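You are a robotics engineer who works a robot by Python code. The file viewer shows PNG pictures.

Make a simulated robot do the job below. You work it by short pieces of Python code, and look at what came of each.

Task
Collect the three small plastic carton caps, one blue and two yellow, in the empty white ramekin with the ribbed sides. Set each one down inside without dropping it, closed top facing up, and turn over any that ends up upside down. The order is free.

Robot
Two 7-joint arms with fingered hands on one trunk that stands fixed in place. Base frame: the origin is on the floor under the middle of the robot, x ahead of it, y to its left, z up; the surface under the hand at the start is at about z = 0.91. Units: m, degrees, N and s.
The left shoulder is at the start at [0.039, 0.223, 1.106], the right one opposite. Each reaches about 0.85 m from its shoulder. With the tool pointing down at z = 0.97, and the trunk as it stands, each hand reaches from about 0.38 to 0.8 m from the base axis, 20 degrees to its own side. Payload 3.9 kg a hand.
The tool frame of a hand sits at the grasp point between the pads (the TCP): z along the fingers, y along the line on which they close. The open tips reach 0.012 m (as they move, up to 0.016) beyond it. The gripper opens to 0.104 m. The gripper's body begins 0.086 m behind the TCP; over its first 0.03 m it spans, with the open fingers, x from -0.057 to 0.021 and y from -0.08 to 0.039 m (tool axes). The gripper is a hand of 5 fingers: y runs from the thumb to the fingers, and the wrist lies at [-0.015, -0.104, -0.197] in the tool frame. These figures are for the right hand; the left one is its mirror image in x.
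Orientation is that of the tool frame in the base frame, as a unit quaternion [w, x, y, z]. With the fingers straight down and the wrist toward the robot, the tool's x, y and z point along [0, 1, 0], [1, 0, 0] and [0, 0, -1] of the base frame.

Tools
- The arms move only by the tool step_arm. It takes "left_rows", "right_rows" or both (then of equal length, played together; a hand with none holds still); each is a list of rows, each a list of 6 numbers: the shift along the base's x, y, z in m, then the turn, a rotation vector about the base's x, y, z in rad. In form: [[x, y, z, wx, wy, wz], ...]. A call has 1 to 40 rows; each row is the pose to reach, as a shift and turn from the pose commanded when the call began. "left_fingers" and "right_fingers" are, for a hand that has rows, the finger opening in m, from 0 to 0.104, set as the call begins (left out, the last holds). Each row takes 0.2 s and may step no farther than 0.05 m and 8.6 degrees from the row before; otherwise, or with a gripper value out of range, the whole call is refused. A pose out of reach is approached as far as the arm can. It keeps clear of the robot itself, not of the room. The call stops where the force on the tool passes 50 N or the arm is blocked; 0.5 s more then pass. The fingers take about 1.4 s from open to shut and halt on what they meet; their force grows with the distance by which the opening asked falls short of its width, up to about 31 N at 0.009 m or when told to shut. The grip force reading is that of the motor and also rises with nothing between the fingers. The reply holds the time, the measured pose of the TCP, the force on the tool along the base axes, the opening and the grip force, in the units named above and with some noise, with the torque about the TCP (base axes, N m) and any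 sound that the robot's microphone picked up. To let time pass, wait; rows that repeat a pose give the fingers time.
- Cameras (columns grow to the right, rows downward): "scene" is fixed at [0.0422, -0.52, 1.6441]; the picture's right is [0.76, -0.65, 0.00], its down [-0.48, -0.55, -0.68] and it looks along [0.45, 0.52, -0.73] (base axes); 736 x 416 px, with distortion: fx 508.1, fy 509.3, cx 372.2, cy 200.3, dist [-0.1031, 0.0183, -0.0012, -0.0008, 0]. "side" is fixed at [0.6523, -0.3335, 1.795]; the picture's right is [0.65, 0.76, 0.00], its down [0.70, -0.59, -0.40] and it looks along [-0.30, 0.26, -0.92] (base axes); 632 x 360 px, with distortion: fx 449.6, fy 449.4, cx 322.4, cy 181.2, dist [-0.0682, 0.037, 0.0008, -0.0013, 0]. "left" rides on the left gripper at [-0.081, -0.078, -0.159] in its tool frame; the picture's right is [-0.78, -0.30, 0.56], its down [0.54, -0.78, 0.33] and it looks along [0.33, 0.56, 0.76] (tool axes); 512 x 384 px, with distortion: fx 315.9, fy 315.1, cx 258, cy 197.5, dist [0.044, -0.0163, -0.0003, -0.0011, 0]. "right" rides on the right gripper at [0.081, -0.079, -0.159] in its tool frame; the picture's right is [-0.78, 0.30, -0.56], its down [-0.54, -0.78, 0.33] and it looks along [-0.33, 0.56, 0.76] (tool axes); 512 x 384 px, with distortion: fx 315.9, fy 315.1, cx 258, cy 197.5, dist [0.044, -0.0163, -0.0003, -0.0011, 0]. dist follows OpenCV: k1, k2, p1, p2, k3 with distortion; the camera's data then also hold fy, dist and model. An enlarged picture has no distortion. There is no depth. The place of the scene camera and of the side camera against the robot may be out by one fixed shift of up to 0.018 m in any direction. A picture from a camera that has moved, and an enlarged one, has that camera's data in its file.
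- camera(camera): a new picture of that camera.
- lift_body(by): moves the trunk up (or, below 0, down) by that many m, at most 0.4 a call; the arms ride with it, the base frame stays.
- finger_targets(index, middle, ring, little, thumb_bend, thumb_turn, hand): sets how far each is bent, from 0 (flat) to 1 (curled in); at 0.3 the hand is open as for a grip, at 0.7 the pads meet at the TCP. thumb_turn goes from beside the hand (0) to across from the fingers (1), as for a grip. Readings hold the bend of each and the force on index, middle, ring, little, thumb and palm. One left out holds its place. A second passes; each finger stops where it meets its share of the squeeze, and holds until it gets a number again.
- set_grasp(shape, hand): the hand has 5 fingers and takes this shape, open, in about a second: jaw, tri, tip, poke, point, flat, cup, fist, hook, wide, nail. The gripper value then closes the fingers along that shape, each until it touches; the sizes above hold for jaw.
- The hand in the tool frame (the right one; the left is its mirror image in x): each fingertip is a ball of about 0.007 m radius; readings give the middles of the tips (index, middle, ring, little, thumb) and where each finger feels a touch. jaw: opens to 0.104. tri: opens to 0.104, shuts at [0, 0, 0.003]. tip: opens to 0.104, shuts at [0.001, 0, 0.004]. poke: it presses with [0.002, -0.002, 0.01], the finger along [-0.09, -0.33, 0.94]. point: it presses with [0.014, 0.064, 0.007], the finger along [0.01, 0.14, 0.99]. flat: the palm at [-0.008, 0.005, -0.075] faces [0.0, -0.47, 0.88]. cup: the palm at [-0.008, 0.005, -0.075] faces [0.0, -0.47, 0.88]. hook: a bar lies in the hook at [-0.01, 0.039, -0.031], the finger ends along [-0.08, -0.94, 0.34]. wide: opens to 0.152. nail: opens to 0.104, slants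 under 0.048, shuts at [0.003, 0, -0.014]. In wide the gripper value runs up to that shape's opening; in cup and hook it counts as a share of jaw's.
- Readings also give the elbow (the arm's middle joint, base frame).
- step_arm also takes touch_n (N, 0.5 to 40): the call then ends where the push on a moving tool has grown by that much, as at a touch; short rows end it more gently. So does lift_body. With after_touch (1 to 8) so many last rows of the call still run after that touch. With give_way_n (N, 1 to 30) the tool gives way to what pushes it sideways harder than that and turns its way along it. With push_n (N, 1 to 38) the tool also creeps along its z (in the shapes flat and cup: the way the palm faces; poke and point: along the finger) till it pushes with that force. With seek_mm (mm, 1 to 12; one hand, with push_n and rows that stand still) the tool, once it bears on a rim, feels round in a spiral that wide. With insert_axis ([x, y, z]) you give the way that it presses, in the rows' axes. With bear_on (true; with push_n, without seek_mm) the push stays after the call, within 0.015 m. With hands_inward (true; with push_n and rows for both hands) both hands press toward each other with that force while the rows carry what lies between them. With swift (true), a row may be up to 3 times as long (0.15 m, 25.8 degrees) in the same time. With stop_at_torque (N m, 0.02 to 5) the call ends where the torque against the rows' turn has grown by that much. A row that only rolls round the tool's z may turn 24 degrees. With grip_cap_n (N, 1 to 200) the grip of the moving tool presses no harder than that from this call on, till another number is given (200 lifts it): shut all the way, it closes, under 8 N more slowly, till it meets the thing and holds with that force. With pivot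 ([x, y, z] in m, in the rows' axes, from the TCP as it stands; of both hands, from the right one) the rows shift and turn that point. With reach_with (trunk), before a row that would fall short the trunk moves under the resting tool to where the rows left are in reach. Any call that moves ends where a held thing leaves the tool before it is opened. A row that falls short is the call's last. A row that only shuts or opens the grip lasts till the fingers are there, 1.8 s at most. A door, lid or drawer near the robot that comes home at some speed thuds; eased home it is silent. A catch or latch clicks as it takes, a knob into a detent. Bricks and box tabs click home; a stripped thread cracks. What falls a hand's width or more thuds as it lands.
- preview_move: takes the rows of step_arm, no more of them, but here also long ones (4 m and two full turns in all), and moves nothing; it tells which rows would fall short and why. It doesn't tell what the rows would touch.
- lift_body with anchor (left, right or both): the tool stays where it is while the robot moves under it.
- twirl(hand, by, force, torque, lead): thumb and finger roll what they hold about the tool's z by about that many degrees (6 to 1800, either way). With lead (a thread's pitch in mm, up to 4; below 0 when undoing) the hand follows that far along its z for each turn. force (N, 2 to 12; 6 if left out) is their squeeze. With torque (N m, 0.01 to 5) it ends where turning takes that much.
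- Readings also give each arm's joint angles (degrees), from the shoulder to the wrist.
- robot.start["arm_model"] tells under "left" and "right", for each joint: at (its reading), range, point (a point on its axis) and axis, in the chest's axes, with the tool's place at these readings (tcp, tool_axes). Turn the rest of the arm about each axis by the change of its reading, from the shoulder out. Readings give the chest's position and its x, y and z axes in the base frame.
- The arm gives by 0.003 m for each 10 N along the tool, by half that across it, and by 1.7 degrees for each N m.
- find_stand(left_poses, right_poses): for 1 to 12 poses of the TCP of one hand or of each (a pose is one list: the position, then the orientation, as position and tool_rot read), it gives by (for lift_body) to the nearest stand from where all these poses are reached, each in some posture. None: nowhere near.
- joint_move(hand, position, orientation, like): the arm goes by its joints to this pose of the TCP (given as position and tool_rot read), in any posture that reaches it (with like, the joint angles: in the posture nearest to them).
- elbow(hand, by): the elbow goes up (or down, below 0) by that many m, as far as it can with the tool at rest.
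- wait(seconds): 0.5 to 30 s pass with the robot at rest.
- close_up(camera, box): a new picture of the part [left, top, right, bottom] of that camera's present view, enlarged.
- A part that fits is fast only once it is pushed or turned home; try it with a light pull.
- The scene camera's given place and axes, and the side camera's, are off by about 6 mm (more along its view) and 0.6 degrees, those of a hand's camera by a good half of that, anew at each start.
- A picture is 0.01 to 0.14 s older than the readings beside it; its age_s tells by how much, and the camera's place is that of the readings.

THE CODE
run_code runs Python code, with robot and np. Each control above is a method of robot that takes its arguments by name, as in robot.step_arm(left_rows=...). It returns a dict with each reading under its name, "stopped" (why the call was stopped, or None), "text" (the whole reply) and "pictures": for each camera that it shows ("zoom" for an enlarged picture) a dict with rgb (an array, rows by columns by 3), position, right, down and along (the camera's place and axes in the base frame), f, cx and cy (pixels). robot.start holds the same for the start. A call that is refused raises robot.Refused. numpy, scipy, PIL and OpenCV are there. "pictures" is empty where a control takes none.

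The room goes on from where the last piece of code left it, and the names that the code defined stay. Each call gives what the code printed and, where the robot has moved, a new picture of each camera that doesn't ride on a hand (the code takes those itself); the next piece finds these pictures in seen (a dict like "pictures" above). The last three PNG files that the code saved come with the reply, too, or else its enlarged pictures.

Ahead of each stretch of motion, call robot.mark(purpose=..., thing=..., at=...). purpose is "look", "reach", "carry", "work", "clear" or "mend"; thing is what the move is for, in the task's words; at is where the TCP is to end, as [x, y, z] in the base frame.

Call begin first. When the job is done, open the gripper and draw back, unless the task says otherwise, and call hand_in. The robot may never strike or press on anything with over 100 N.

Request:
begin()

```text
The code runs in /workdir/runs/start0.
clock: 0.0
left_position: [0.4365, 0.0215, 1.1888]
left_tool_rot: [-0.002, 0.707, 0.707, 0.0]
left_ft_force: [0.3, 0.7, 0.6]
left_ft_torque: [0.02, -0.01, -0.03]
left_finger_gap: 0.1039
left_grip_force: 0.2
left_shape: jaw
left_bend: [0.3, 0.3, 0.3, 0.3, 0.3, 0.97]
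left_finger forces: [0.1, 0.1, 0.0, 0.0, 0.0, 0.0]
left_fingertips: [[-0.006, 0.0582, 0.0027], [0.0107, 0.0592, 0.0045], [0.0281, 0.06, 0.0], [0.0429, 0.0564, -0.0181], [-0.0005, -0.059, 0.0026]]
left_joint angles: [118.3, 16.8, -62.6, 97.6, 78.2, -114.2, 75.0]
left_elbow: [0.3297, 0.301, 1.2372]
right_position: [0.5111, -0.3356, 1.193]
right_tool_rot: [-0.001, 0.707, 0.707, 0.0]
right_ft_force: [0.5, 1.0, 0.2]
right_ft_torque: [0.0, -0.02, 0.03]
right_finger_gap: 0.1037
right_grip_force: 0.0
right_shape: jaw
right_bend: [0.3, 0.3, 0.3, 0.3, 0.3, 0.97]
right_finger forces: [0.0, 0.1, 0.0, 0.0, 0.0, 0.1]
right_fingertips: [[0.0054, 0.0584, 0.0031], [-0.0108, 0.0588, 0.0042], [-0.0283, 0.0595, -0.0004], [-0.0431, 0.0577, -0.0188], [0.0, -0.059, 0.0019]]
right_joint angles: [115.5, 54.5, -62.9, 88.0, -100.7, 102.3, -150.0]
right_elbow: [0.2292, -0.4787, 1.1853]
trunk travel left (down, up): [-0.225, 0.166]
chest position: [0.0012, -0.001, 1.1101]
chest axes: [[0.9948, -0.0001, -0.1017], [0.0002, 1.0, 0.0014], [0.1017, -0.0014, 0.9948]]
at 0 s; pictures: scene, side
```

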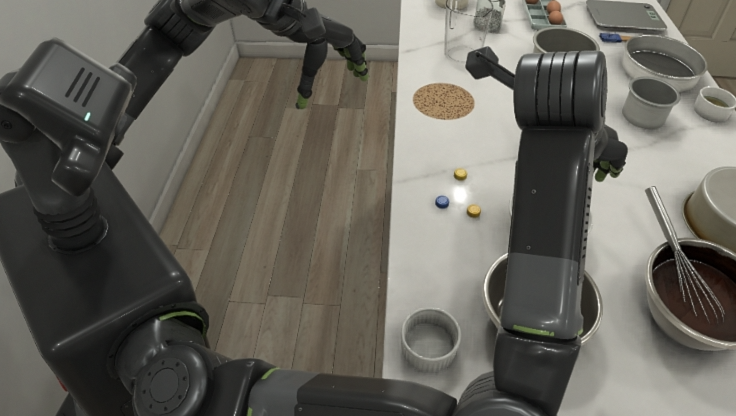

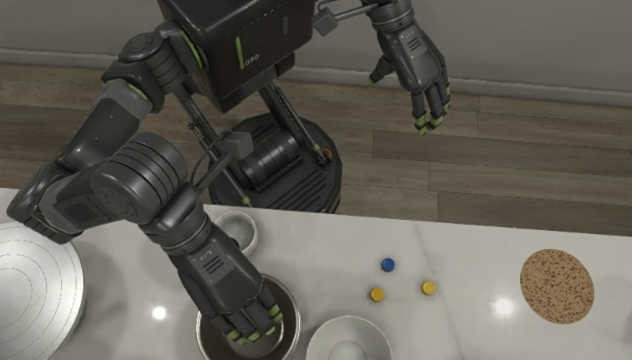

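```python
from PIL import Image
import json
print(robot.start.keys())
for k,v in robot.start['pictures'].items():
    print(k,{a:b for a,b in v.items() if a!='rgb'})
Z={}
Z['sc_caps']=robot.close_up(camera='scene',box=[410,155,510,230])['pictures']['zoom']
Z['sd_caps']=robot.close_up(camera='side',box=[355,245,455,315])['pictures']['zoom']
Z['sc_ram']=robot.close_up(camera='scene',box=[380,295,490,385])['pictures']['zoom']
for k,v in Z.items():
    print(k,v['rgb'].shape,{a:b for a,b in v.items() if a!='rgb'})
    Image.fromarray(v['rgb']).save(k+'.png')
```

```text
dict_keys(['stopped', 'text', 'clock', 'left_position', 'left_tool_rot', 'left_ft_force', 'left_ft_torque', 'left_finger_gap', 'left_grip_force', 'left_shape', 'left_bend', 'left_finger forces', 'left_fingertips', 'left_joint angles', 'left_elbow', 'right_position', 'right_tool_rot', 'right_ft_force', 'right_ft_torque', 'right_finger_gap', 'right_grip_force', 'right_shape', 'right_bend', 'right_finger forces', 'right_fingertips', 'right_joint angles', 'right_elbow', 'trunk travel left (down, up)', 'chest position', 'chest axes', 'pictures', 'arm_model'])
scene {'position': array([ 0.0422, -0.52  ,  1.6441]), 'right': array([ 0.7565, -0.654 ,  0.    ]), 'down': array([-0.4786, -0.5535, -0.6816]), 'along': array([ 0.4458,  0.5156, -0.7317]), 'f': 508.1, 'cx': 372.2, 'cy': 200.3, 'fy': 509.3, 'dist': array([-0.1031,  0.0183, -0.0012, -0.0008,  0.    ]), 'model': 'radial', 'age_s': 0.021}
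right {'position': array([ 0.431 , -0.2551,  1.3516]), 'right': array([ 0.2973, -0.777 ,  0.5548]), 'down': array([-0.7777, -0.5342, -0.3315]), 'along': array([ 0.5539, -0.3329, -0.7631]), 'f': 315.9, 'cx': 258.0, 'cy': 197.5, 'fy': 315.1, 'dist': array([ 0.044 , -0.0163, -0.0003, -0.0011,  0.    ]), 'model': 'radial', 'age_s': 0.019}
left {'position': array([ 0.3581, -0.0617,  1.3485]), 'right': array([-0.2972, -0.7753, -0.5573]), 'down': array([-0.7771,  0.5355, -0.3308]), 'along': array([ 0.5549,  0.3347, -0.7616]), 'f': 315.9, 'cx': 258.0, 'cy': 197.5, 'fy': 315.1, 'dist': array([ 0.044 , -0.0163, -0.0003, -0.0011,  0.    ]), 'model': 'radial', 'age_s': 0.016}
side {'position': array([ 0.6523, -0.3335,  1.795 ]), 'right': array([0.648 , 0.7617, 0.    ]), 'down': array([ 0.6985, -0.5943, -0.3986]), 'along': array([-0.3036,  0.2583, -0.9171]), 'f': 449.6, 'cx': 322.4, 'cy': 181.2, 'fy': 449.4, 'dist': array([-0.0682,  0.037 ,  0.0008, -0.0013,  0.    ]), 'model': 'radial', 'age_s': 0.019}
sc_caps (416, 736, 3) {'position': array([ 0.0422, -0.52  ,  1.6441]), 'right': array([ 0.7565, -0.654 ,  0.    ]), 'down': array([-0.4786, -0.5535, -0.6816]), 'along': array([ 0.4458,  0.5156, -0.7317]), 'f': 2800.6, 'cx': -119.5, 'cy': 250.7, 'age_s': 0.021}
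sd_caps (357, 632, 3) {'position': array([ 0.6523, -0.3335,  1.795 ]), 'right': array([0.648 , 0.7617, 0.    ]), 'down': array([ 0.6985, -0.5943, -0.3986]), 'along': array([-0.3036,  0.2583, -0.9171]), 'f': 2250.8, 'cx': -101.9, 'cy': -320.2, 'age_s': 0.019}
sc_ram (416, 736, 3) {'position': array([ 0.0422, -0.52  ,  1.6441]), 'right': array([ 0.7565, -0.654 ,  0.    ]), 'down': array([-0.4786, -0.5535, -0.6816]), 'along': array([ 0.4458,  0.5156, -0.7317]), 'f': 2264.4, 'cx': 82.2, 'cy': -422.9, 'age_s': 0.021}
at 0 s; pictures: sc_caps.png, sd_caps.png, sc_ram.png
```

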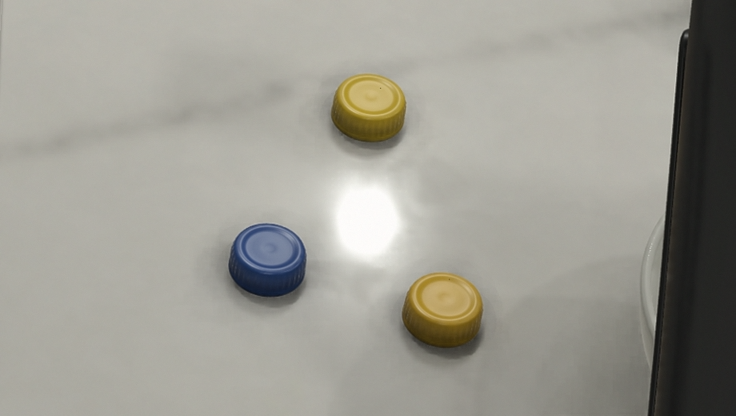

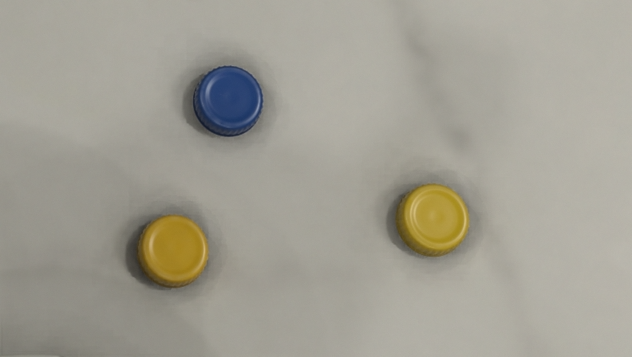

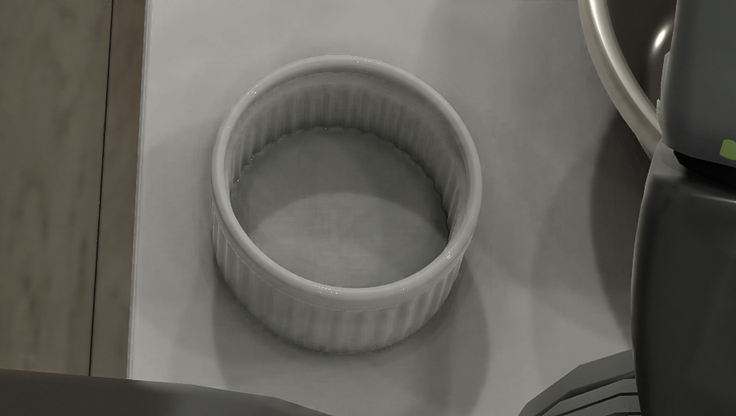

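```python
S=robot.start['pictures']
Image.fromarray(S['right']['rgb']).resize((1024,768),Image.LANCZOS).save('r0.png')
Image.fromarray(S['left']['rgb']).resize((1024,768),Image.LANCZOS).save('l0.png')
Z['sd_ram']=robot.close_up(camera='side',box=[190,195,290,270])['pictures']['zoom']
Image.fromarray(Z['sd_ram']['rgb']).save('sd_ram.png')
print({a:b for a,b in Z['sd_ram'].items() if a!='rgb'})
print(robot.start['arm_model'])
```

```text
{'position': array([ 0.6523, -0.3335,  1.795 ]), 'right': array([0.648 , 0.7617, 0.    ]), 'down': array([ 0.6985, -0.5943, -0.3986]), 'along': array([-0.3036,  0.2583, -0.9171]), 'f': 2125.7, 'cx': 707.5, 'cy': -65.2, 'age_s': 0.019}
{'left': {'at': [118.3, 16.79, -62.57, 97.6, 78.22, -114.2, 74.95], 'range': [[-66.0, 170.0], [-23.0, 147.0], [-147.0, 147.0], [2.0, 144.0], [-164.0, 164.0], [-115.0, 115.0], [-172.0, 172.0]], 'point': [[0.0382, 0.1551, 0.0003], [0.0382, 0.2246, 0.0002], [0.121, 0.253, 0.0449], [0.3143, 0.3024, 0.1598], [0.3208, 0.2208, 0.215], [0.2992, 0.0398, 0.3103], [0.3366, 0.0397, 0.27]], 'axis': [[-0.0001, -1.0, 0.0014], [-0.4755, 0.0013, 0.8797], [-0.8422, -0.2893, -0.4549], [0.5391, -0.4421, -0.7169], [0.1052, 0.8799, -0.4635], [-0.7081, -0.261, -0.6561], [-0.68, 0.0016, 0.7332]], 'slides': [False, False, False, False, False, False, False], 'tcp': [0.4232, 0.0244, 0.1248], 'tool_axes': [[0.0, 1.0, -0.0022], [0.9948, 0.0002, 0.1018], [0.1018, -0.0022, -0.9948]]}, 'right': {'at': [115.46, 54.54, -62.94, 87.97, -100.67, 102.29, -150.04], 'range': [[-66.0, 170.0], [-23.0, 147.0], [-147.0, 147.0], [2.0, 144.0], [-164.0, 164.0], [-115.0, 115.0], [-172.0, 172.0]], 'point': [[0.0382, -0.152, 0.0007], [0.0382, -0.2215, 0.0008], [0.0896, -0.3015, 0.0255], [0.2188, -0.4779, 0.0976], [0.275, -0.4472, 0.1729], [0.373, -0.3468, 0.3232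], [0.4104, -0.3469, 0.2829]], 'axis': [[-0.0001, -1.0, 0.0014], [0.4314, -0.0013, -0.9022], [0.5233, -0.8142, 0.2514], [-0.7185, -0.2629, 0.6439], [0.4764, 0.4885, 0.731], [-0.365, 0.8663, -0.341], [0.6802, -0.002, -0.7331]], 'slides': [False, False, False, False, False, False, False], 'tcp': [0.497, -0.3322, 0.1376], 'tool_axes': [[0.0012, 1.0, -0.0016], [0.9948, -0.001, 0.102], [0.102, -0.0017, -0.9948]]}}
at 0 s; pictures: r0.png, l0.png, sd_ram.png
```

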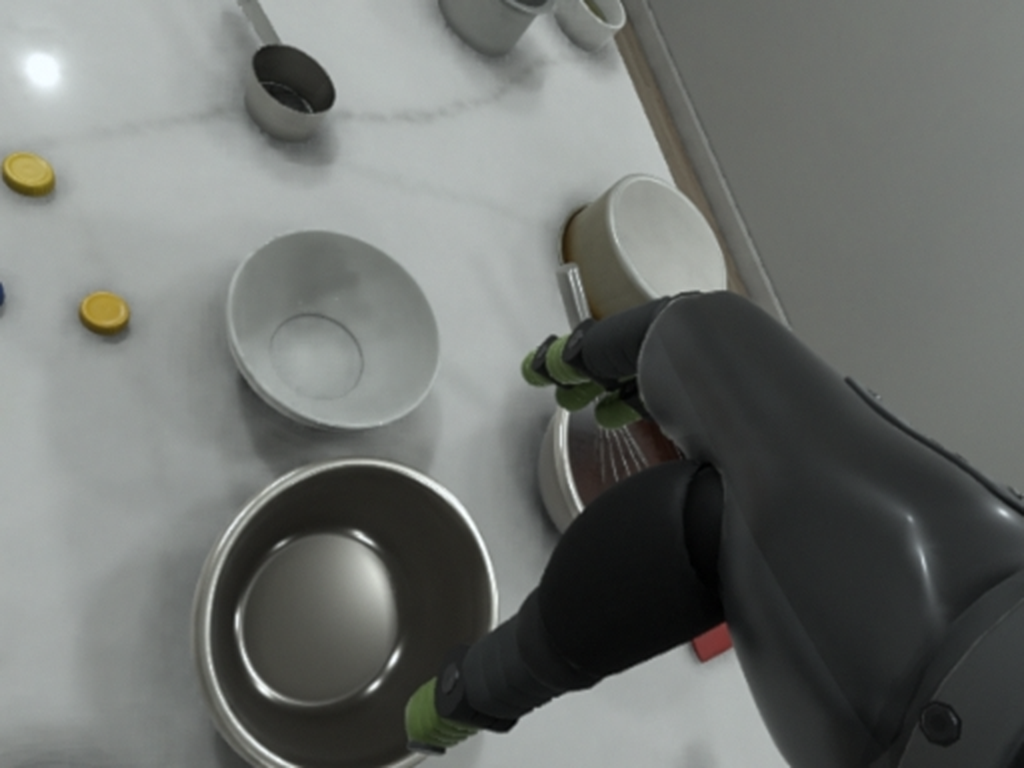

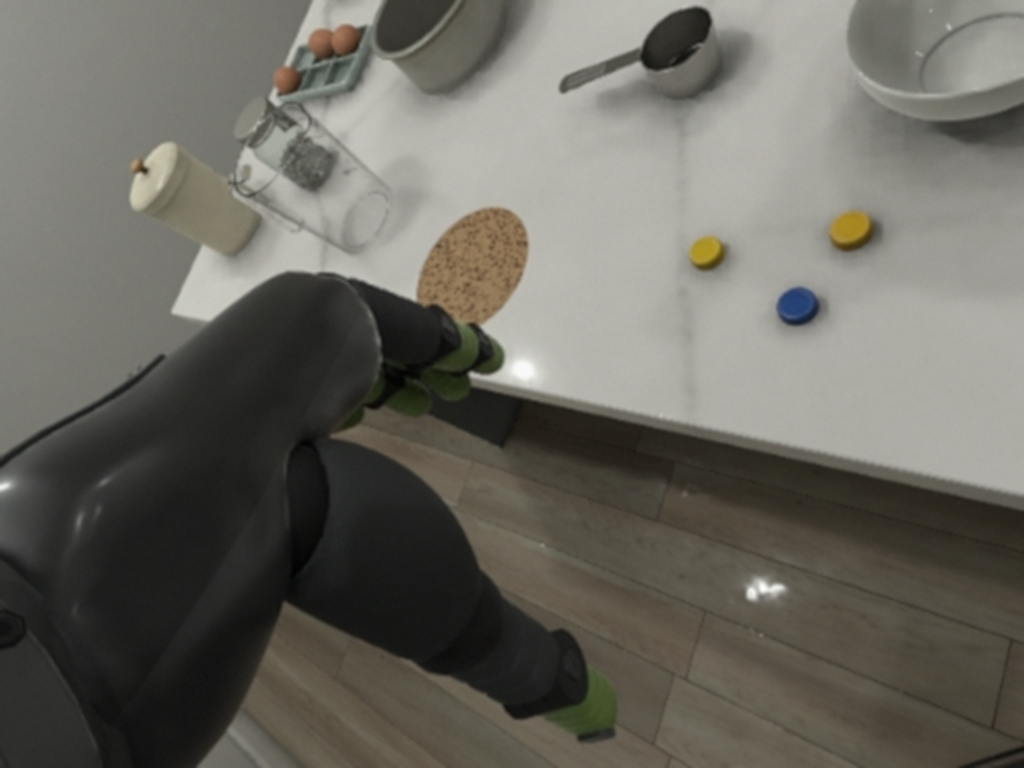

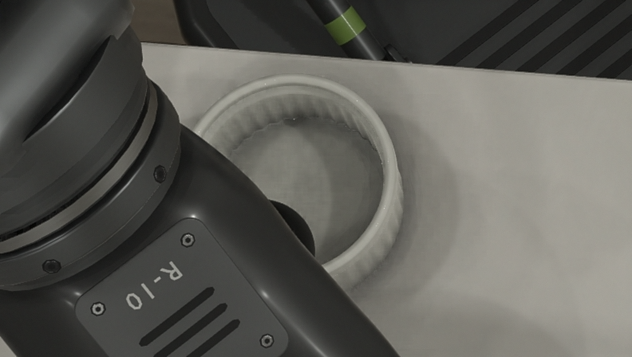

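```python
import cv2
from scipy.spatial.transform import Rotation as Rot
from scipy.optimize import least_squares
def ray(p,u,v):
    if 'dist' in p and p['dist'] is not None:
        K=np.array([[p['f'],0,p['cx']],[0,p.get('fy',p['f']),p['cy']],[0,0,1]])
        x,y=cv2.undistortPoints(np.array([[[u,v]]],float),K,np.array(p['dist'],float))[0,0]
    else:
        x=(u-p['cx'])/p['f']; y=(v-p['cy'])/p.get('fy',p['f'])
    d=x*np.array(p['right'])+y*np.array(p['down'])+np.array(p['along'])
    return np.array(p['position']),d/np.linalg.norm(d)
def onz(p,u,v,z):
    o,d=ray(p,u,v); return o+d*(z-o[2])/d[2]
def proj(p,X):
    X=np.atleast_2d(X)-p['position']
    c=np.stack([X@p['right'],X@p['down'],X@p['along']],1)
    x=c[:,0]/c[:,2]; y=c[:,1]/c[:,2]
    if 'dist' in p and p['dist'] is not None:
        k1,k2,p1,p2,k3=p['dist']; r2=x*x+y*y; g=1+k1*r2+k2*r2**2+k3*r2**3
        x,y=x*g+2*p1*x*y+p2*(r2+2*x*x), y*g+p1*(r2+2*y*y)+2*p2*x*y
    return np.stack([x*p['f']+p['cx'],y*p.get('fy',p['f'])+p['cy']],1)
def tri(rs):
    A=np.zeros((3,3));b=np.zeros(3)
    for o,d in rs:
        M=np.eye(3)-np.outer(d,d);A+=M;b+=M@o
    X=np.linalg.solve(A,b)
    return X,[round(np.linalg.norm(np.cross(X-o,d))*1000,1) for o,d in rs]
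np.set_printoptions(precision=4,suppress=True,linewidth=160)
Z['l_caps']=robot.close_up(camera='left',box=[335,90,455,180])['pictures']['zoom']
Z['r_caps']=robot.close_up(camera='right',box=[0,65,140,175])['pictures']['zoom']
for k in ['l_caps','r_caps']:
    Image.fromarray(Z[k]['rgb']).save(k+'.png'); print(Z[k]['rgb'].shape,{a:b for a,b in Z[k].items() if a!='rgb'})
pts={'blue':dict(sc_caps=(268,247),sd_caps=(230,97)),'y1':dict(sc_caps=(443,296),sd_caps=(175,248)),'y2':dict(sc_caps=(370,95),sd_caps=(435,215))}
for k,v in pts.items():
    print(k,tri([ray(Z[c],*uv) for c,uv in v.items()]),[onz(Z[c],*uv,0.922) for c,uv in v.items()])
```

```text
(384, 512, 3) {'position': array([ 0.3581, -0.0617,  1.3485]), 'right': array([-0.2972, -0.7753, -0.5573]), 'down': array([-0.7771,  0.5355, -0.3308]), 'along': array([ 0.5549,  0.3347, -0.7616]), 'f': 1351.7, 'cx': -324.1, 'cy': 457.7, 'age_s': 0.016}
(384, 512, 3) {'position': array([ 0.431 , -0.2551,  1.3516]), 'right': array([ 0.2973, -0.777 ,  0.5548]), 'down': array([-0.7777, -0.5342, -0.3315]), 'along': array([ 0.5539, -0.3329, -0.7631]), 'f': 1111.7, 'cx': 904.0, 'cy': 461.3, 'age_s': 0.019}
blue (array([ 0.5829, -0.104 ,  0.9273]), [np.float64(1.5), np.float64(1.5)]) [array([ 0.5867, -0.0992,  0.922 ]), array([ 0.5831, -0.104 ,  0.922 ])]
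y1 (array([ 0.6112, -0.1599,  0.9281]), [np.float64(1.6), np.float64(1.6)]) [array([ 0.6158, -0.1551,  0.922 ]), array([ 0.6115, -0.1602,  0.922 ])]
y2 (array([ 0.6663, -0.076 ,  0.9281]), [np.float64(1.7), np.float64(1.7)]) [array([ 0.6715, -0.0703,  0.922 ]), array([ 0.667 , -0.0758,  0.922 ])]
at 0 s; pictures: l_caps.png, r_caps.png
```

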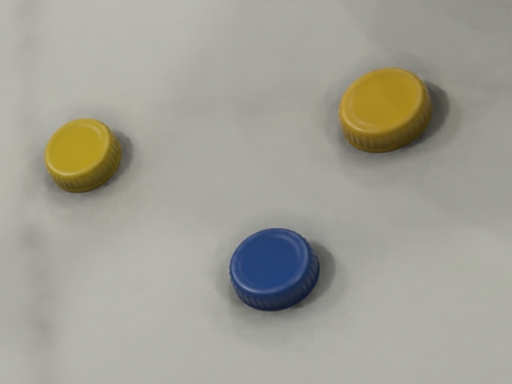

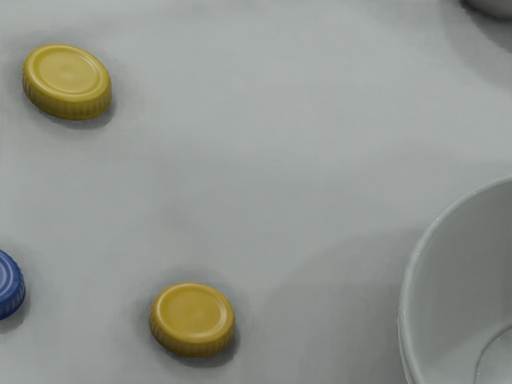

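```python
pts['blue'].update(l_caps=(270,261))
pts['y1'].update(l_caps=(382,100),r_caps=(192,313))
pts['y2'].update(l_caps=(78,148),r_caps=(67,73))
for k,v in pts.items():
    print(k,tri([ray(Z[c],*uv) for c,uv in v.items()]))
    if 'r_caps' in v: print('  hands',tri([ray(Z[c],*v[c]) for c in ['l_caps','r_caps']]))
    for c,uv in v.items(): print('   ',c,onz(Z[c],*uv,0.922))
# silhouettes
def capmask(rgb,col):
    h=cv2.cvtColor(rgb,cv2.COLOR_RGB2HSV)
    if col=='y': m=(h[...,0]>12)&(h[...,0]<36)&(h[...,1]>110)&(h[...,2]>45)
    else: m=(h[...,0]>95)&(h[...,0]<125)&(h[...,1]>70)
    m=cv2.morphologyEx(m.astype(np.uint8),cv2.MORPH_CLOSE,np.ones((5,5),np.uint8))
    return m
def hullpts(p,uv,col):
    m=capmask(p['rgb'],col)
    cs,_=cv2.findContours(m,cv2.RETR_EXTERNAL,cv2.CHAIN_APPROX_NONE)
    cs=[c for c in cs if cv2.contourArea(c)>60]
    c=min(cs,key=lambda c:np.linalg.norm(c[:,0].mean(0)-uv))
    return c[:,0].astype(float)
th=np.linspace(0,2*np.pi,72,endpoint=False)
dirs=np.stack([np.cos(th[::3]),np.sin(th[::3])],1)
def cappts(x,y,z0,r,h):
    o=[]
    for rr,zz in [(r,z0),(r,z0+h-0.0015),(r-0.0012,z0+h)]:
        o.append(np.stack([x+rr*np.cos(th),y+rr*np.sin(th),0*th+zz],1))
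    return np.vstack(o)
for k,v in pts.items():
    for c,uv in v.items():
        C=hullpts(Z[c],uv,'b' if k=='blue' else 'y'); s=(C@dirs.T).max(0)+0.5
        f=lambda q:(proj(Z[c],cappts(q[0],q[1],0.912,q[2],q[3]))@dirs.T).max(0)-s
        r=least_squares(f,[*onz(Z[c],*uv,0.922)[:2],0.014,0.011],x_scale=0.001)
        print(k,c,r.x,np.abs(r.fun).max().round(1))
```

```text
blue (array([ 0.5863, -0.1019,  0.9285]), [np.float64(3.6), np.float64(4.7), np.float64(7.3)])
    sc_caps [ 0.5867 -0.0992  0.922 ]
    sd_caps [ 0.5831 -0.104   0.922 ]
    l_caps [ 0.5972 -0.0991  0.922 ]
y1 (array([ 0.6151, -0.1585,  0.9276]), [np.float64(3.2), np.float64(4.4), np.float64(7.7), np.float64(3.4)])
  hands (array([ 0.6244, -0.1577,  0.9166]), [np.float64(4.1), np.float64(4.1)])
    sc_caps [ 0.6158 -0.1551  0.922 ]
    sd_caps [ 0.6115 -0.1602  0.922 ]
    l_caps [ 0.6256 -0.1554  0.922 ]
    r_caps [ 0.6179 -0.1607  0.922 ]
y2 (array([ 0.6696, -0.0756,  0.9285]), [np.float64(3.5), np.float64(3.4), np.float64(7.0), np.float64(5.0)])
  hands (array([ 0.6827, -0.0725,  0.9136]), [np.float64(3.9), np.float64(3.9)])
    sc_caps [ 0.6715 -0.0703  0.922 ]
    sd_caps [ 0.667  -0.0758  0.922 ]
    l_caps [ 0.6809 -0.071   0.922 ]
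    r_caps [ 0.6737 -0.0781  0.922 ]
blue sc_caps [ 0.5858 -0.1005  0.013   0.0113] 1.2
blue sd_caps [ 0.5831 -0.1043  0.0131  0.0102] 0.7
blue l_caps [ 0.5971 -0.0987  0.013   0.0103] 1.0
y1 sc_caps [ 0.6148 -0.1568  0.0131  0.0111] 1.3
y1 sd_caps [ 0.6112 -0.1605  0.0133  0.009 ] 1.1
y1 l_caps [ 0.6252 -0.1549  0.0132  0.0105] 1.3
y1 r_caps [ 0.618  -0.1613  0.0128  0.0107] 0.6
y2 sc_caps [ 0.6704 -0.0714  0.0131  0.011 ] 0.8
y2 sd_caps [ 0.6675 -0.0764  0.0132  0.0104] 0.8
y2 l_caps [ 0.6812 -0.0708  0.013   0.0106] 0.9
y2 r_caps [ 0.6736 -0.0783  0.0128  0.0108] 0.7
at 0 s; pictures: none, as the robot has not moved
```

```python
def up(p,name,s=2,box=None):
    im=Image.fromarray(p['rgb'])
    if box: im=im.crop(box)
    im.resize((im.width*s,im.height*s),Image.LANCZOS).save(name)
up(Z['sc_ram'],'a.png',3,(180,30,520,380))
up(Z['sd_ram'],'b.png',3,(160,50,460,320))
```

```text
at 0 s; pictures: a.png, b.png
```

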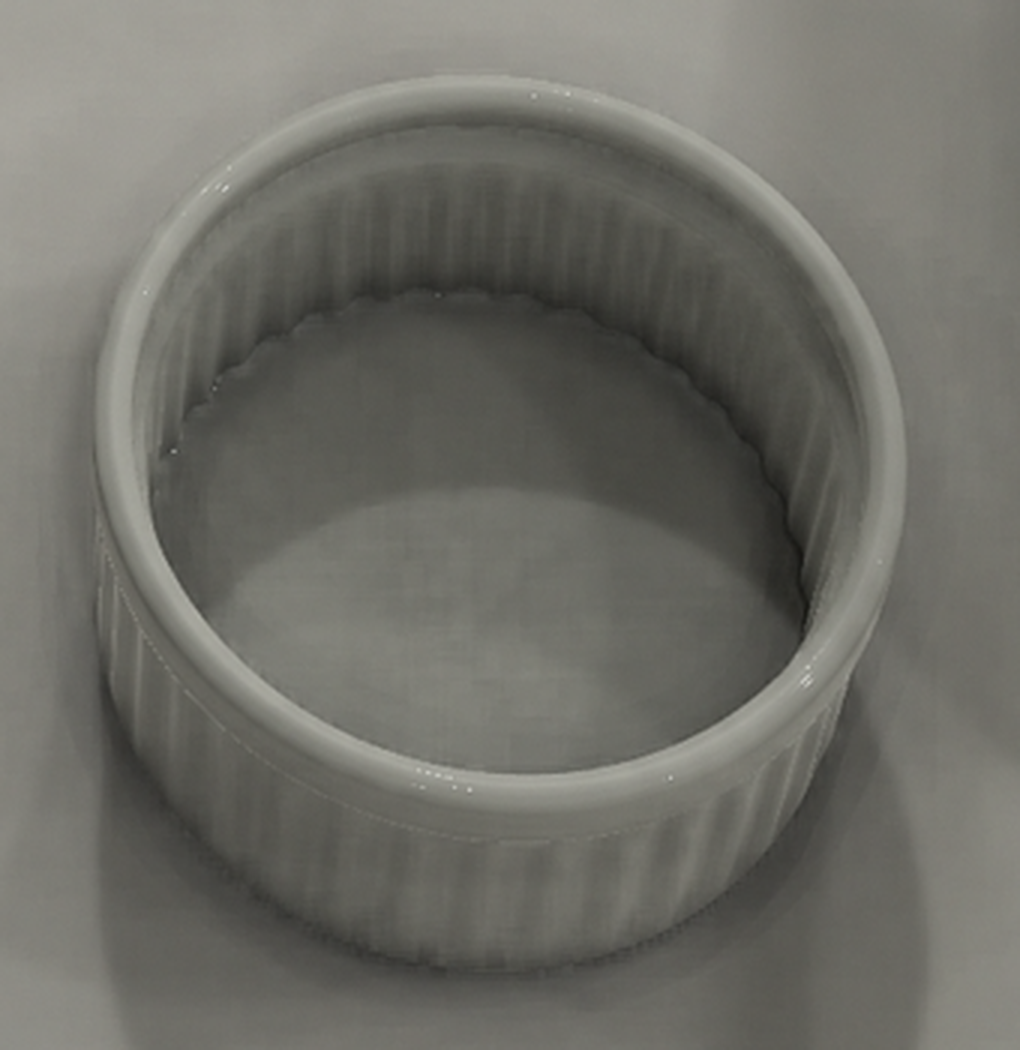

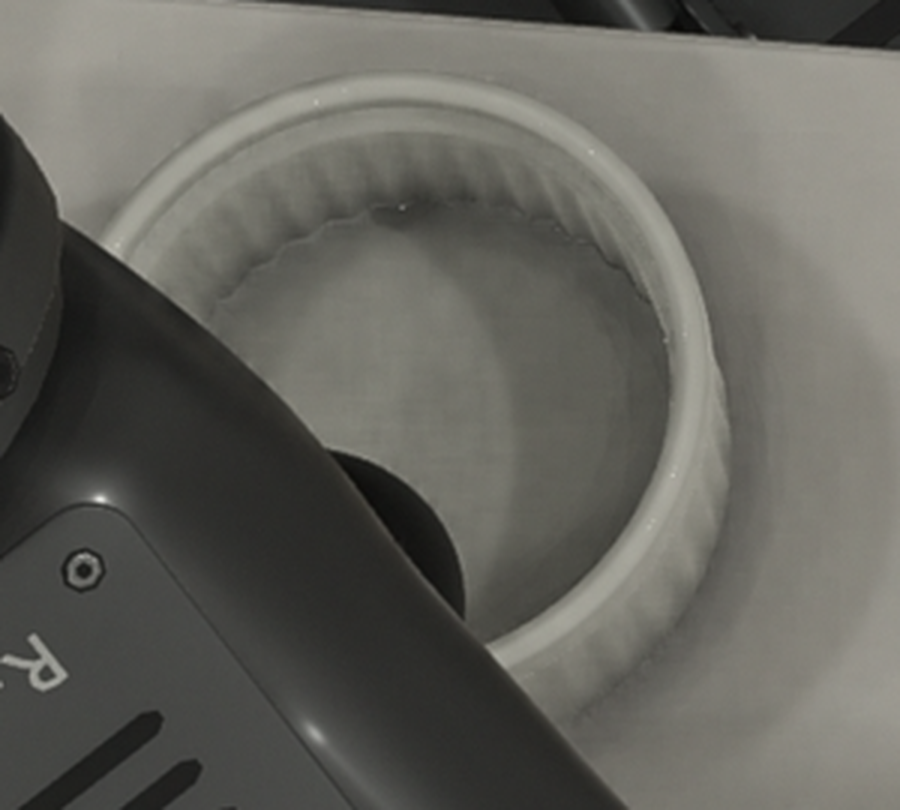

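```python
def circ(P):
    P=np.array(P)[:,:2]
    r=least_squares(lambda q:np.linalg.norm(P-q[:2],axis=1)-q[2],[*P.mean(0),0.04],x_scale=0.001)
    return r.x,np.abs(r.fun).max()
cA=lambda L:[(180+(u+.5)/3-.5,30+(v+.5)/3-.5) for u,v in L]
cB=lambda L:[(160+(u+.5)/3-.5,50+(v+.5)/3-.5) for u,v in L]
sc_out=cA([(470,74),(600,92),(720,150),(830,255),(895,390),(906,470),(96,420),(115,305),(170,210),(260,130),(360,88)])
sc_in=cA([(470,124),(600,138),(720,205),(820,310),(868,440),(860,560),(790,665),(680,742),(530,774),(400,755),(280,695),(190,600),(142,490),(138,380),(175,270),(250,190),(350,140)])
sc_fl=cA([(440,290),(560,308),(660,358),(740,435),(790,530),(805,610),(330,315),(240,365),(175,450),(152,500)])
sc_bot=cA([(510,972),(400,957),(280,905),(180,810),(115,710),(620,955),(730,890),(810,790)])
sd_out=cB([(400,72),(520,95),(620,160),(690,260),(712,350),(300,88),(200,135),(110,230)])
sd_in=cB([(400,105),(510,125),(600,190),(655,280),(671,380),(655,480),(600,565),(490,647),(300,120),(210,168),(135,255)])
sd_fl=cB([(430,200),(520,210),(600,248),(655,310),(330,225),(260,265),(215,305)])
for z in [0.945,0.95,0.955,0.96,0.965]:
    print(z,'sc_in',circ([onz(Z['sc_ram'],*p,z) for p in sc_in]),'sd_in',circ([onz(Z['sd_ram'],*p,z) for p in sd_in]))
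    print(z,'sc_out',circ([onz(Z['sc_ram'],*p,z) for p in sc_out]),'sd_out',circ([onz(Z['sd_ram'],*p,z) for p in sd_out]))
for z in [0.912,0.916,0.92]:
    print(z,'fl',circ([onz(Z['sc_ram'],*p,z) for p in sc_fl]),circ([onz(Z['sd_ram'],*p,z) for p in sd_fl]),'bot',circ([onz(Z['sc_ram'],*p,z) for p in sc_bot]))
# bowls from the right cam
wb=[(228,305),(260,250),(320,230),(400,265),(438,345),(415,405),(350,428),(280,405),(240,360)]
mb=[(196,640),(215,545),(270,487),(350,460),(440,490),(490,570),(497,620),(225,735)]
for z in [0.96,0.98,1.0]:
    print(z,'white',circ([onz(S['right'],u/2,v/2,z) for u,v in wb]),'metal',circ([onz(S['right'],u/2,v/2,z) for u,v in mb]))
    print('   side white',circ([onz(S['side'],u,v,z) for u,v in [(306,355),(315,330),(348,316),(380,328),(393,355)]]),'metal',circ([onz(S['side'],u,v,z) for u,v in [(196,325),(203,355),(300,325),(292,355),(285,290),(265,276)]]))
print('edge',[onz(S['scene'],u,v,0.912) for u,v in [(401,10),(392,200),(383,370)]])
```

```text
0.945 sc_in (array([ 0.3548, -0.2952,  0.0409]), np.float64(0.0008944307837766979)) sd_in (array([ 0.3414, -0.2991,  0.041 ]), np.float64(0.0007507974485380028))
0.945 sc_out (array([ 0.3556, -0.2943,  0.0455]), np.float64(0.00021551101650062188)) sd_out (array([ 0.3414, -0.2988,  0.0458]), np.float64(0.0004200207481988433))
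0.95 sc_in (array([ 0.3525, -0.2968,  0.0406]), np.float64(0.0008880337677398265)) sd_in (array([ 0.3432, -0.2993,  0.0407]), np.float64(0.0007463809926911771))
0.95 sc_out (array([ 0.3534, -0.296 ,  0.0452]), np.float64(0.00021396967037493747)) sd_out (array([ 0.3432, -0.2991,  0.0455]), np.float64(0.0004175500378838723))
0.955 sc_in (array([ 0.3503, -0.2984,  0.0403]), np.float64(0.0008816367516367093)) sd_in (array([ 0.3451, -0.2995,  0.0405]), np.float64(0.0007419645368038422))
0.955 sc_out (array([ 0.3511, -0.2976,  0.0448]), np.float64(0.0002124283242276731)) sd_out (array([ 0.345 , -0.2993,  0.0452]), np.float64(0.0004150793276957998))
0.96 sc_in (array([ 0.3481, -0.3   ,  0.04  ]), np.float64(0.0008752397357129973)) sd_in (array([ 0.3469, -0.2997,  0.0402]), np.float64(0.0007375480808457721))
0.96 sc_out (array([ 0.3489, -0.2992,  0.0445]), np.float64(0.00021088697805397155)) sd_out (array([ 0.3469, -0.2995,  0.045 ]), np.float64(0.00041260861748880495))
0.965 sc_in (array([ 0.3458, -0.3016,  0.0397]), np.float64(0.0008688427197897086)) sd_in (array([ 0.3487, -0.2999,  0.04  ]), np.float64(0.0007331316251188436))
0.965 sc_out (array([ 0.3467, -0.3008,  0.0442]), np.float64(0.00020934563193742567)) sd_out (array([ 0.3487, -0.2997,  0.0447]), np.float64(0.0004101379073380221))
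0.912 fl (array([ 0.3535, -0.2961,  0.0383]), np.float64(0.0002827293977847589)) (array([ 0.3424, -0.2992,  0.0391]), np.float64(0.00028790263172279174)) bot (array([ 0.351 , -0.2982,  0.043 ]), np.float64(0.0005663265208387877))
0.916 fl (array([ 0.3518, -0.2974,  0.0381]), np.float64(0.000281184639520031)) (array([ 0.3438, -0.2994,  0.039 ]), np.float64(0.0002865984295431778)) bot (array([ 0.3493, -0.2994,  0.0427]), np.float64(0.0005632322630774386))
0.92 fl (array([ 0.3501, -0.2986,  0.0379]), np.float64(0.0002796398811666864)) (array([ 0.3452, -0.2995,  0.0388]), np.float64(0.0002852942274348541)) bot (array([ 0.3476, -0.3006,  0.0425]), np.float64(0.000560138005275039))
0.96 white (array([ 0.68  , -0.2836,  0.075 ]), np.float64(0.0018587094391154801)) metal (array([ 0.5176, -0.3833,  0.0938]), np.float64(0.0014608380807187848))
   side white (array([ 0.6655, -0.2829,  0.0771]), np.float64(0.0019202006849198677)) metal (array([ 0.5049, -0.3824,  0.0926]), np.float64(0.0019315747587205223))
0.98 white (array([ 0.6673, -0.2821,  0.0711]), np.float64(0.0017637804620804637)) metal (array([ 0.5132, -0.3767,  0.089 ]), np.float64(0.0013862293955624883))
   side white (array([ 0.6652, -0.2841,  0.0753]), np.float64(0.0018742078546458846)) metal (array([ 0.5084, -0.3812,  0.0904]), np.float64(0.0018853094959131872))
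1.0 white (array([ 0.6545, -0.2807,  0.0673]), np.float64(0.0016688514853007846)) metal (array([ 0.5087, -0.3702,  0.0842]), np.float64(0.0013116207099081734))
   side white (array([ 0.6649, -0.2853,  0.0734]), np.float64(0.0018282150226569538)) metal (array([ 0.512 , -0.38  ,  0.0881]), np.float64(0.0018390442327878426))
edge [array([1.079, 0.543, 0.912]), array([ 0.5183, -0.029 ,  0.912 ]), array([ 0.271 , -0.2805,  0.912 ])]
at 0 s; pictures: none, as the robot has not moved
```

```python
a=robot.close_up(camera='scene',box=[240,0,400,120])['pictures']['zoom'];Image.fromarray(a['rgb']).save('a.png');Z['sc_lh']=a
b=robot.close_up(camera='side',box=[350,10,480,145])['pictures']['zoom'];Image.fromarray(b['rgb']).save('b.png');Z['sd_lh']=b
c=robot.close_up(camera='side',box=[170,230,310,355])['pictures']['zoom'];Image.fromarray(c['rgb']).save('c.png');Z['sd_rh']=c
```

```text
at 0 s; pictures: a.png, b.png, c.png
```

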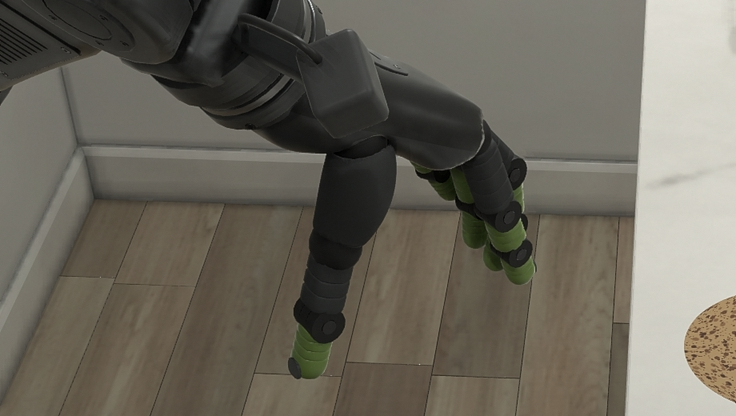

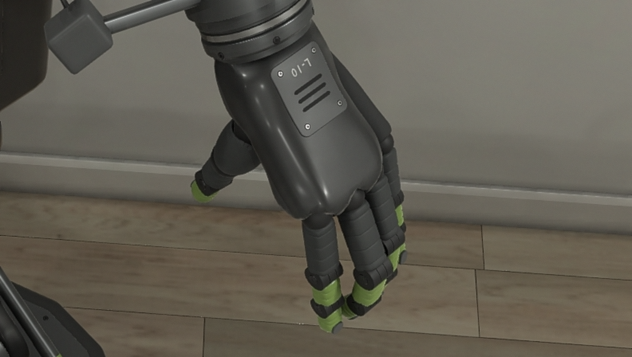

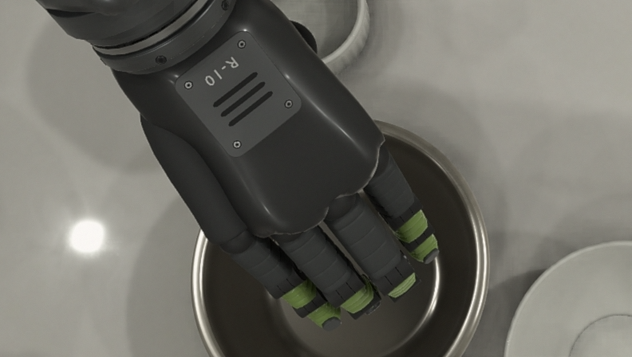

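```python
def Rq(q): return Rot.from_quat([q[1],q[2],q[3],q[0]])
st=robot.start
PL=np.array(st['left_position']);RL=Rq(st['left_tool_rot']).as_matrix()
tips=np.array(st['left_fingertips'])@RL.T+PL
print(proj(Z['sc_lh'],tips))
def onplane(p,u,v,P,R,x):
    o,d=ray(p,u,v); o=R.T@(o-P); d=R.T@d
    return o+d*(x-o[0])/d[0]
for n,uv,x in [('th tip',(311,364),0),('th ip',(322,322),0),('th mcp',(335,248),0),('th base',(360,155),0),('ix tip',(521,272),-0.006),('ix dip',(514,252),-0.006),('ix pip',(503,215),-0.006),('ix mcp',(470,135),-0.006)]:
    print(n,onplane(Z['sc_lh'],*uv,PL,RL,x))
up(Z['sc_lh'],'a.png',3,(270,100,570,400))
```

```text
[[530.4935 264.2079]
 [509.619  251.8272]
 [487.7582 227.9848]
 [461.6397 184.8445]
 [323.1511 354.6804]]
th tip [ 0.     -0.0655  0.0048]
th ip [ 0.     -0.0574 -0.0139]
th mcp [ 0.     -0.0467 -0.047 ]
th base [ 0.     -0.0299 -0.0846]
ix tip [-0.006   0.0523  0.0045]
ix dip [-0.006   0.0481 -0.0082]
ix pip [-0.006   0.0419 -0.0304]
ix mcp [-0.006   0.0241 -0.0768]
at 0 s; pictures: a.png
```

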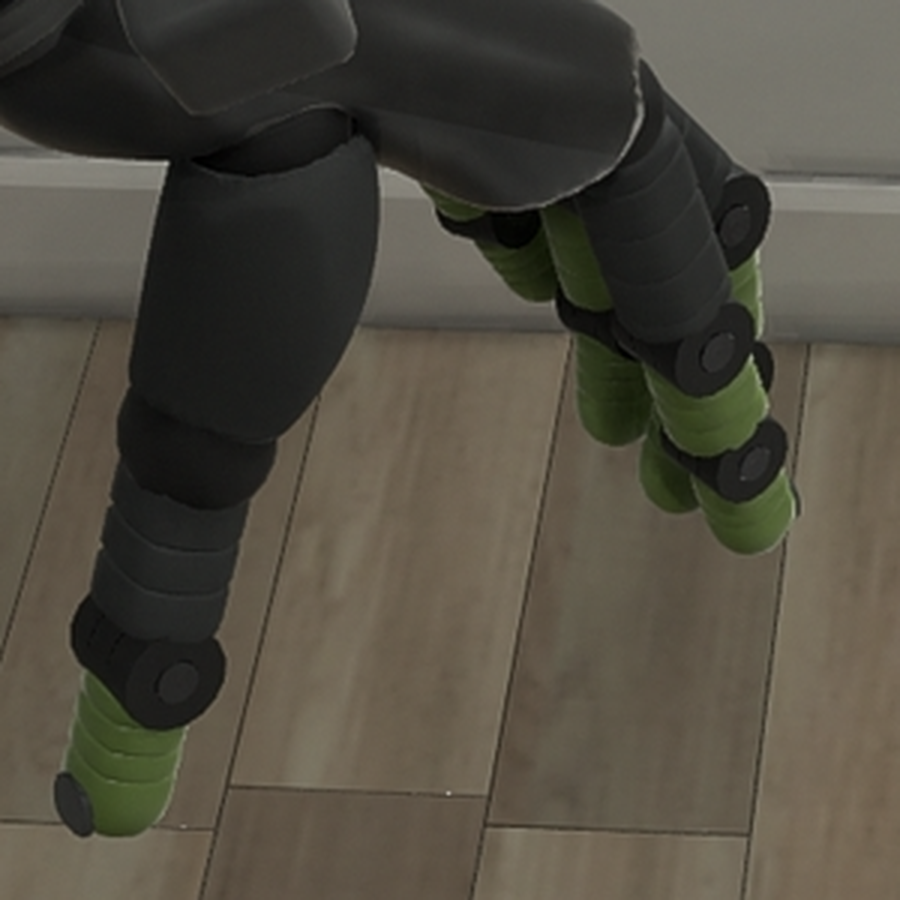

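```python
robot.mark(purpose='reach',thing='yellow carton cap',at=[0.618,-0.159,0.924])
r=robot.set_grasp(shape='tip',hand='right')
print(r['text'])
last=r
p=robot.camera(camera='right')['pictures']['right']; Z['r_tip']=p
up(p,'a.png',2)
c=robot.close_up(camera='side',box=[170,230,310,355])['pictures']['zoom'];Image.fromarray(c['rgb']).save('c.png');Z['sd_rh2']=c
```

```text
clock: 0.9
left_position: [0.4362, 0.0217, 1.1888]
left_tool_rot: [-0.002, 0.707, 0.707, 0.001]
left_ft_force: [1.0, 0.2, 0.6]
left_ft_torque: [-0.01, 0.01, 0.01]
left_finger_gap: 0.1039
left_grip_force: 0.1
left_shape: jaw
left_bend: [0.3, 0.3, 0.3, 0.3, 0.3, 0.97]
left_finger forces: [0.0, 0.0, 0.0, 0.0, 0.1, 0.0]
left_fingertips: [[-0.006, 0.0582, 0.0027], [0.0107, 0.0592, 0.0045], [0.0281, 0.06, 0.0], [0.0429, 0.0564, -0.0181], [-0.0005, -0.059, 0.0026]]
left_joint angles: [118.3, 16.8, -62.6, 97.6, 78.3, -114.3, 74.9]
left_elbow: [0.3297, 0.301, 1.2372]
right_position: [0.5108, -0.3354, 1.1925]
right_tool_rot: [-0.001, 0.707, 0.707, 0.0]
right_ft_force: [0.1, 0.5, -0.2]
right_ft_torque: [0.01, -0.01, -0.01]
right_finger_gap: 0.1029
right_grip_force: 0.0
right_shape: tip
right_bend: [0.31, 0.9, 0.92, 0.92, 0.3, 0.97]
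right_finger forces: [0.0, 0.0, 0.0, 0.1, 0.0, 0.0]
right_fingertips: [[0.0014, 0.0579, 0.0031], [-0.0096, -0.0043, -0.0425], [-0.025, -0.0083, -0.0503], [-0.0369, -0.0092, -0.0556], [0.0, -0.059, 0.0019]]
right_joint angles: [115.4, 54.6, -62.9, 88.1, -100.6, 102.3, -150.0]
right_elbow: [0.2292, -0.4787, 1.1853]
trunk travel left (down, up): [-0.225, 0.166]
chest position: [0.0011, -0.001, 1.1101]
chest axes: [[0.9948, 0.0002, -0.1016], [0.0, 1.0, 0.0014], [0.1016, -0.0014, 0.9948]]
at 1 s; pictures: scene, side, a.png, c.png
```

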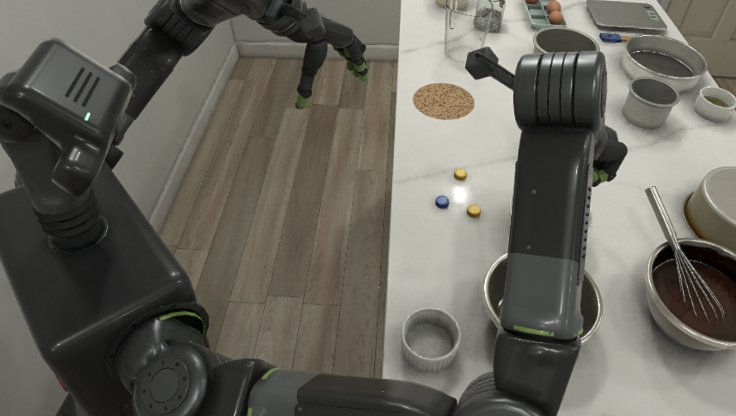

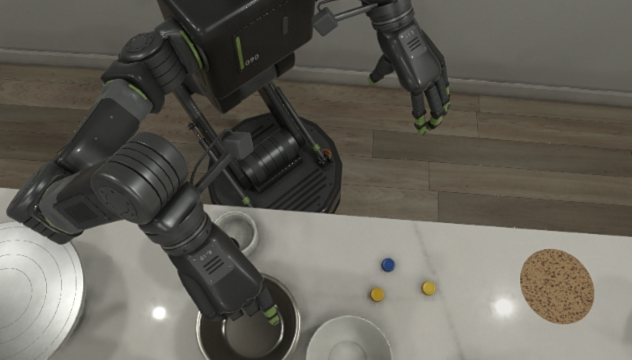

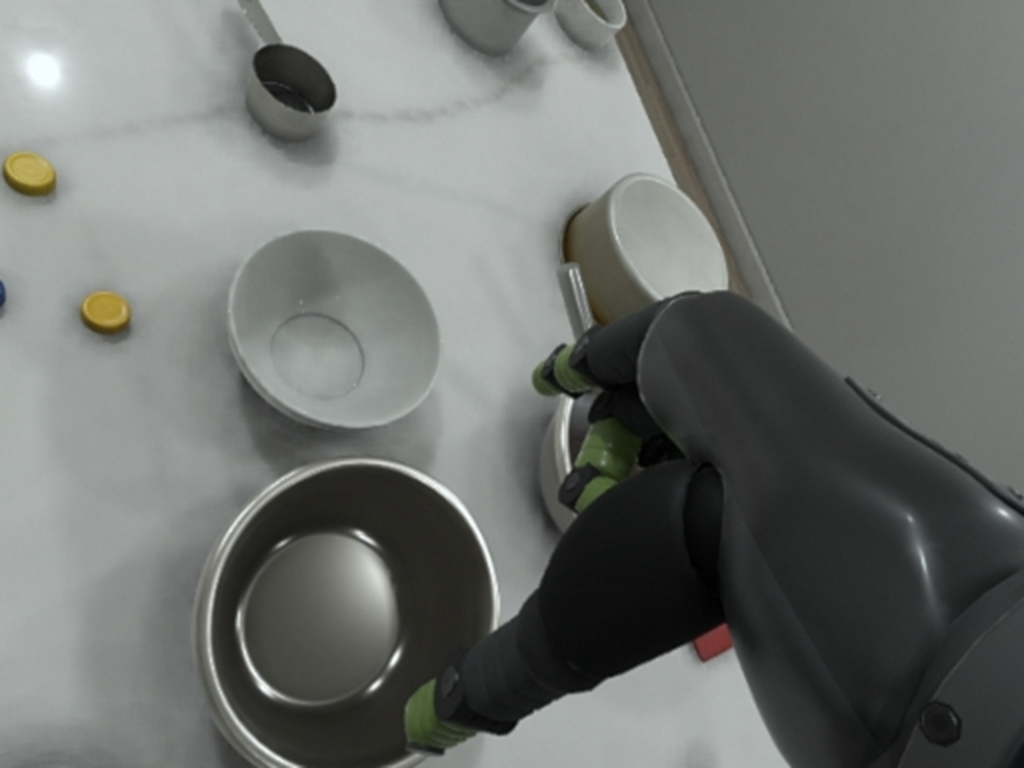

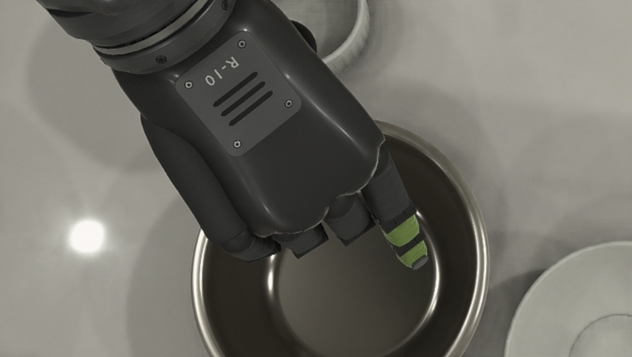

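```python
a=robot.close_up(camera='right',box=[240,150,360,270])['pictures']['zoom'];up(a,'a.png',2);Z['r_f']=a
b=robot.close_up(camera='scene',box=[575,115,655,195])['pictures']['zoom'];up(b,'b.png',1);Z['sc_f']=b
PR=np.array(last['right_position']);RR=Rq(last['right_tool_rot']).as_matrix()
tips=np.array(last['right_fingertips'])@RR.T+PR
print(proj(a,tips)*2); print(proj(b,tips)); print(proj(Z['sd_rh2'],tips)); print(proj(Z['r_tip'],tips)*2)
```

```text
[[ 357.6968  202.6114]
 [ 597.88    653.198 ]
 [ 798.3708  772.1128]
 [ 953.7782  842.0214]
 [  -9.8539 1306.8609]]
[[176.9967 269.1663]
 [126.0548 270.0371]
 [183.9803 288.0244]
 [235.3366 300.4966]
 [-95.5586 487.5983]]
[[431.5074 260.8473]
 [315.3845 154.4042]
 [277.994  167.2648]
 [251.4901 181.7939]
 [280.511   72.073 ]]
[[551.4897 363.3098]
 [626.78   504.0666]
 [689.9951 541.5913]
 [739.2879 563.8767]
 [435.5552 710.9169]]
at 1 s; pictures: a.png, b.png
```

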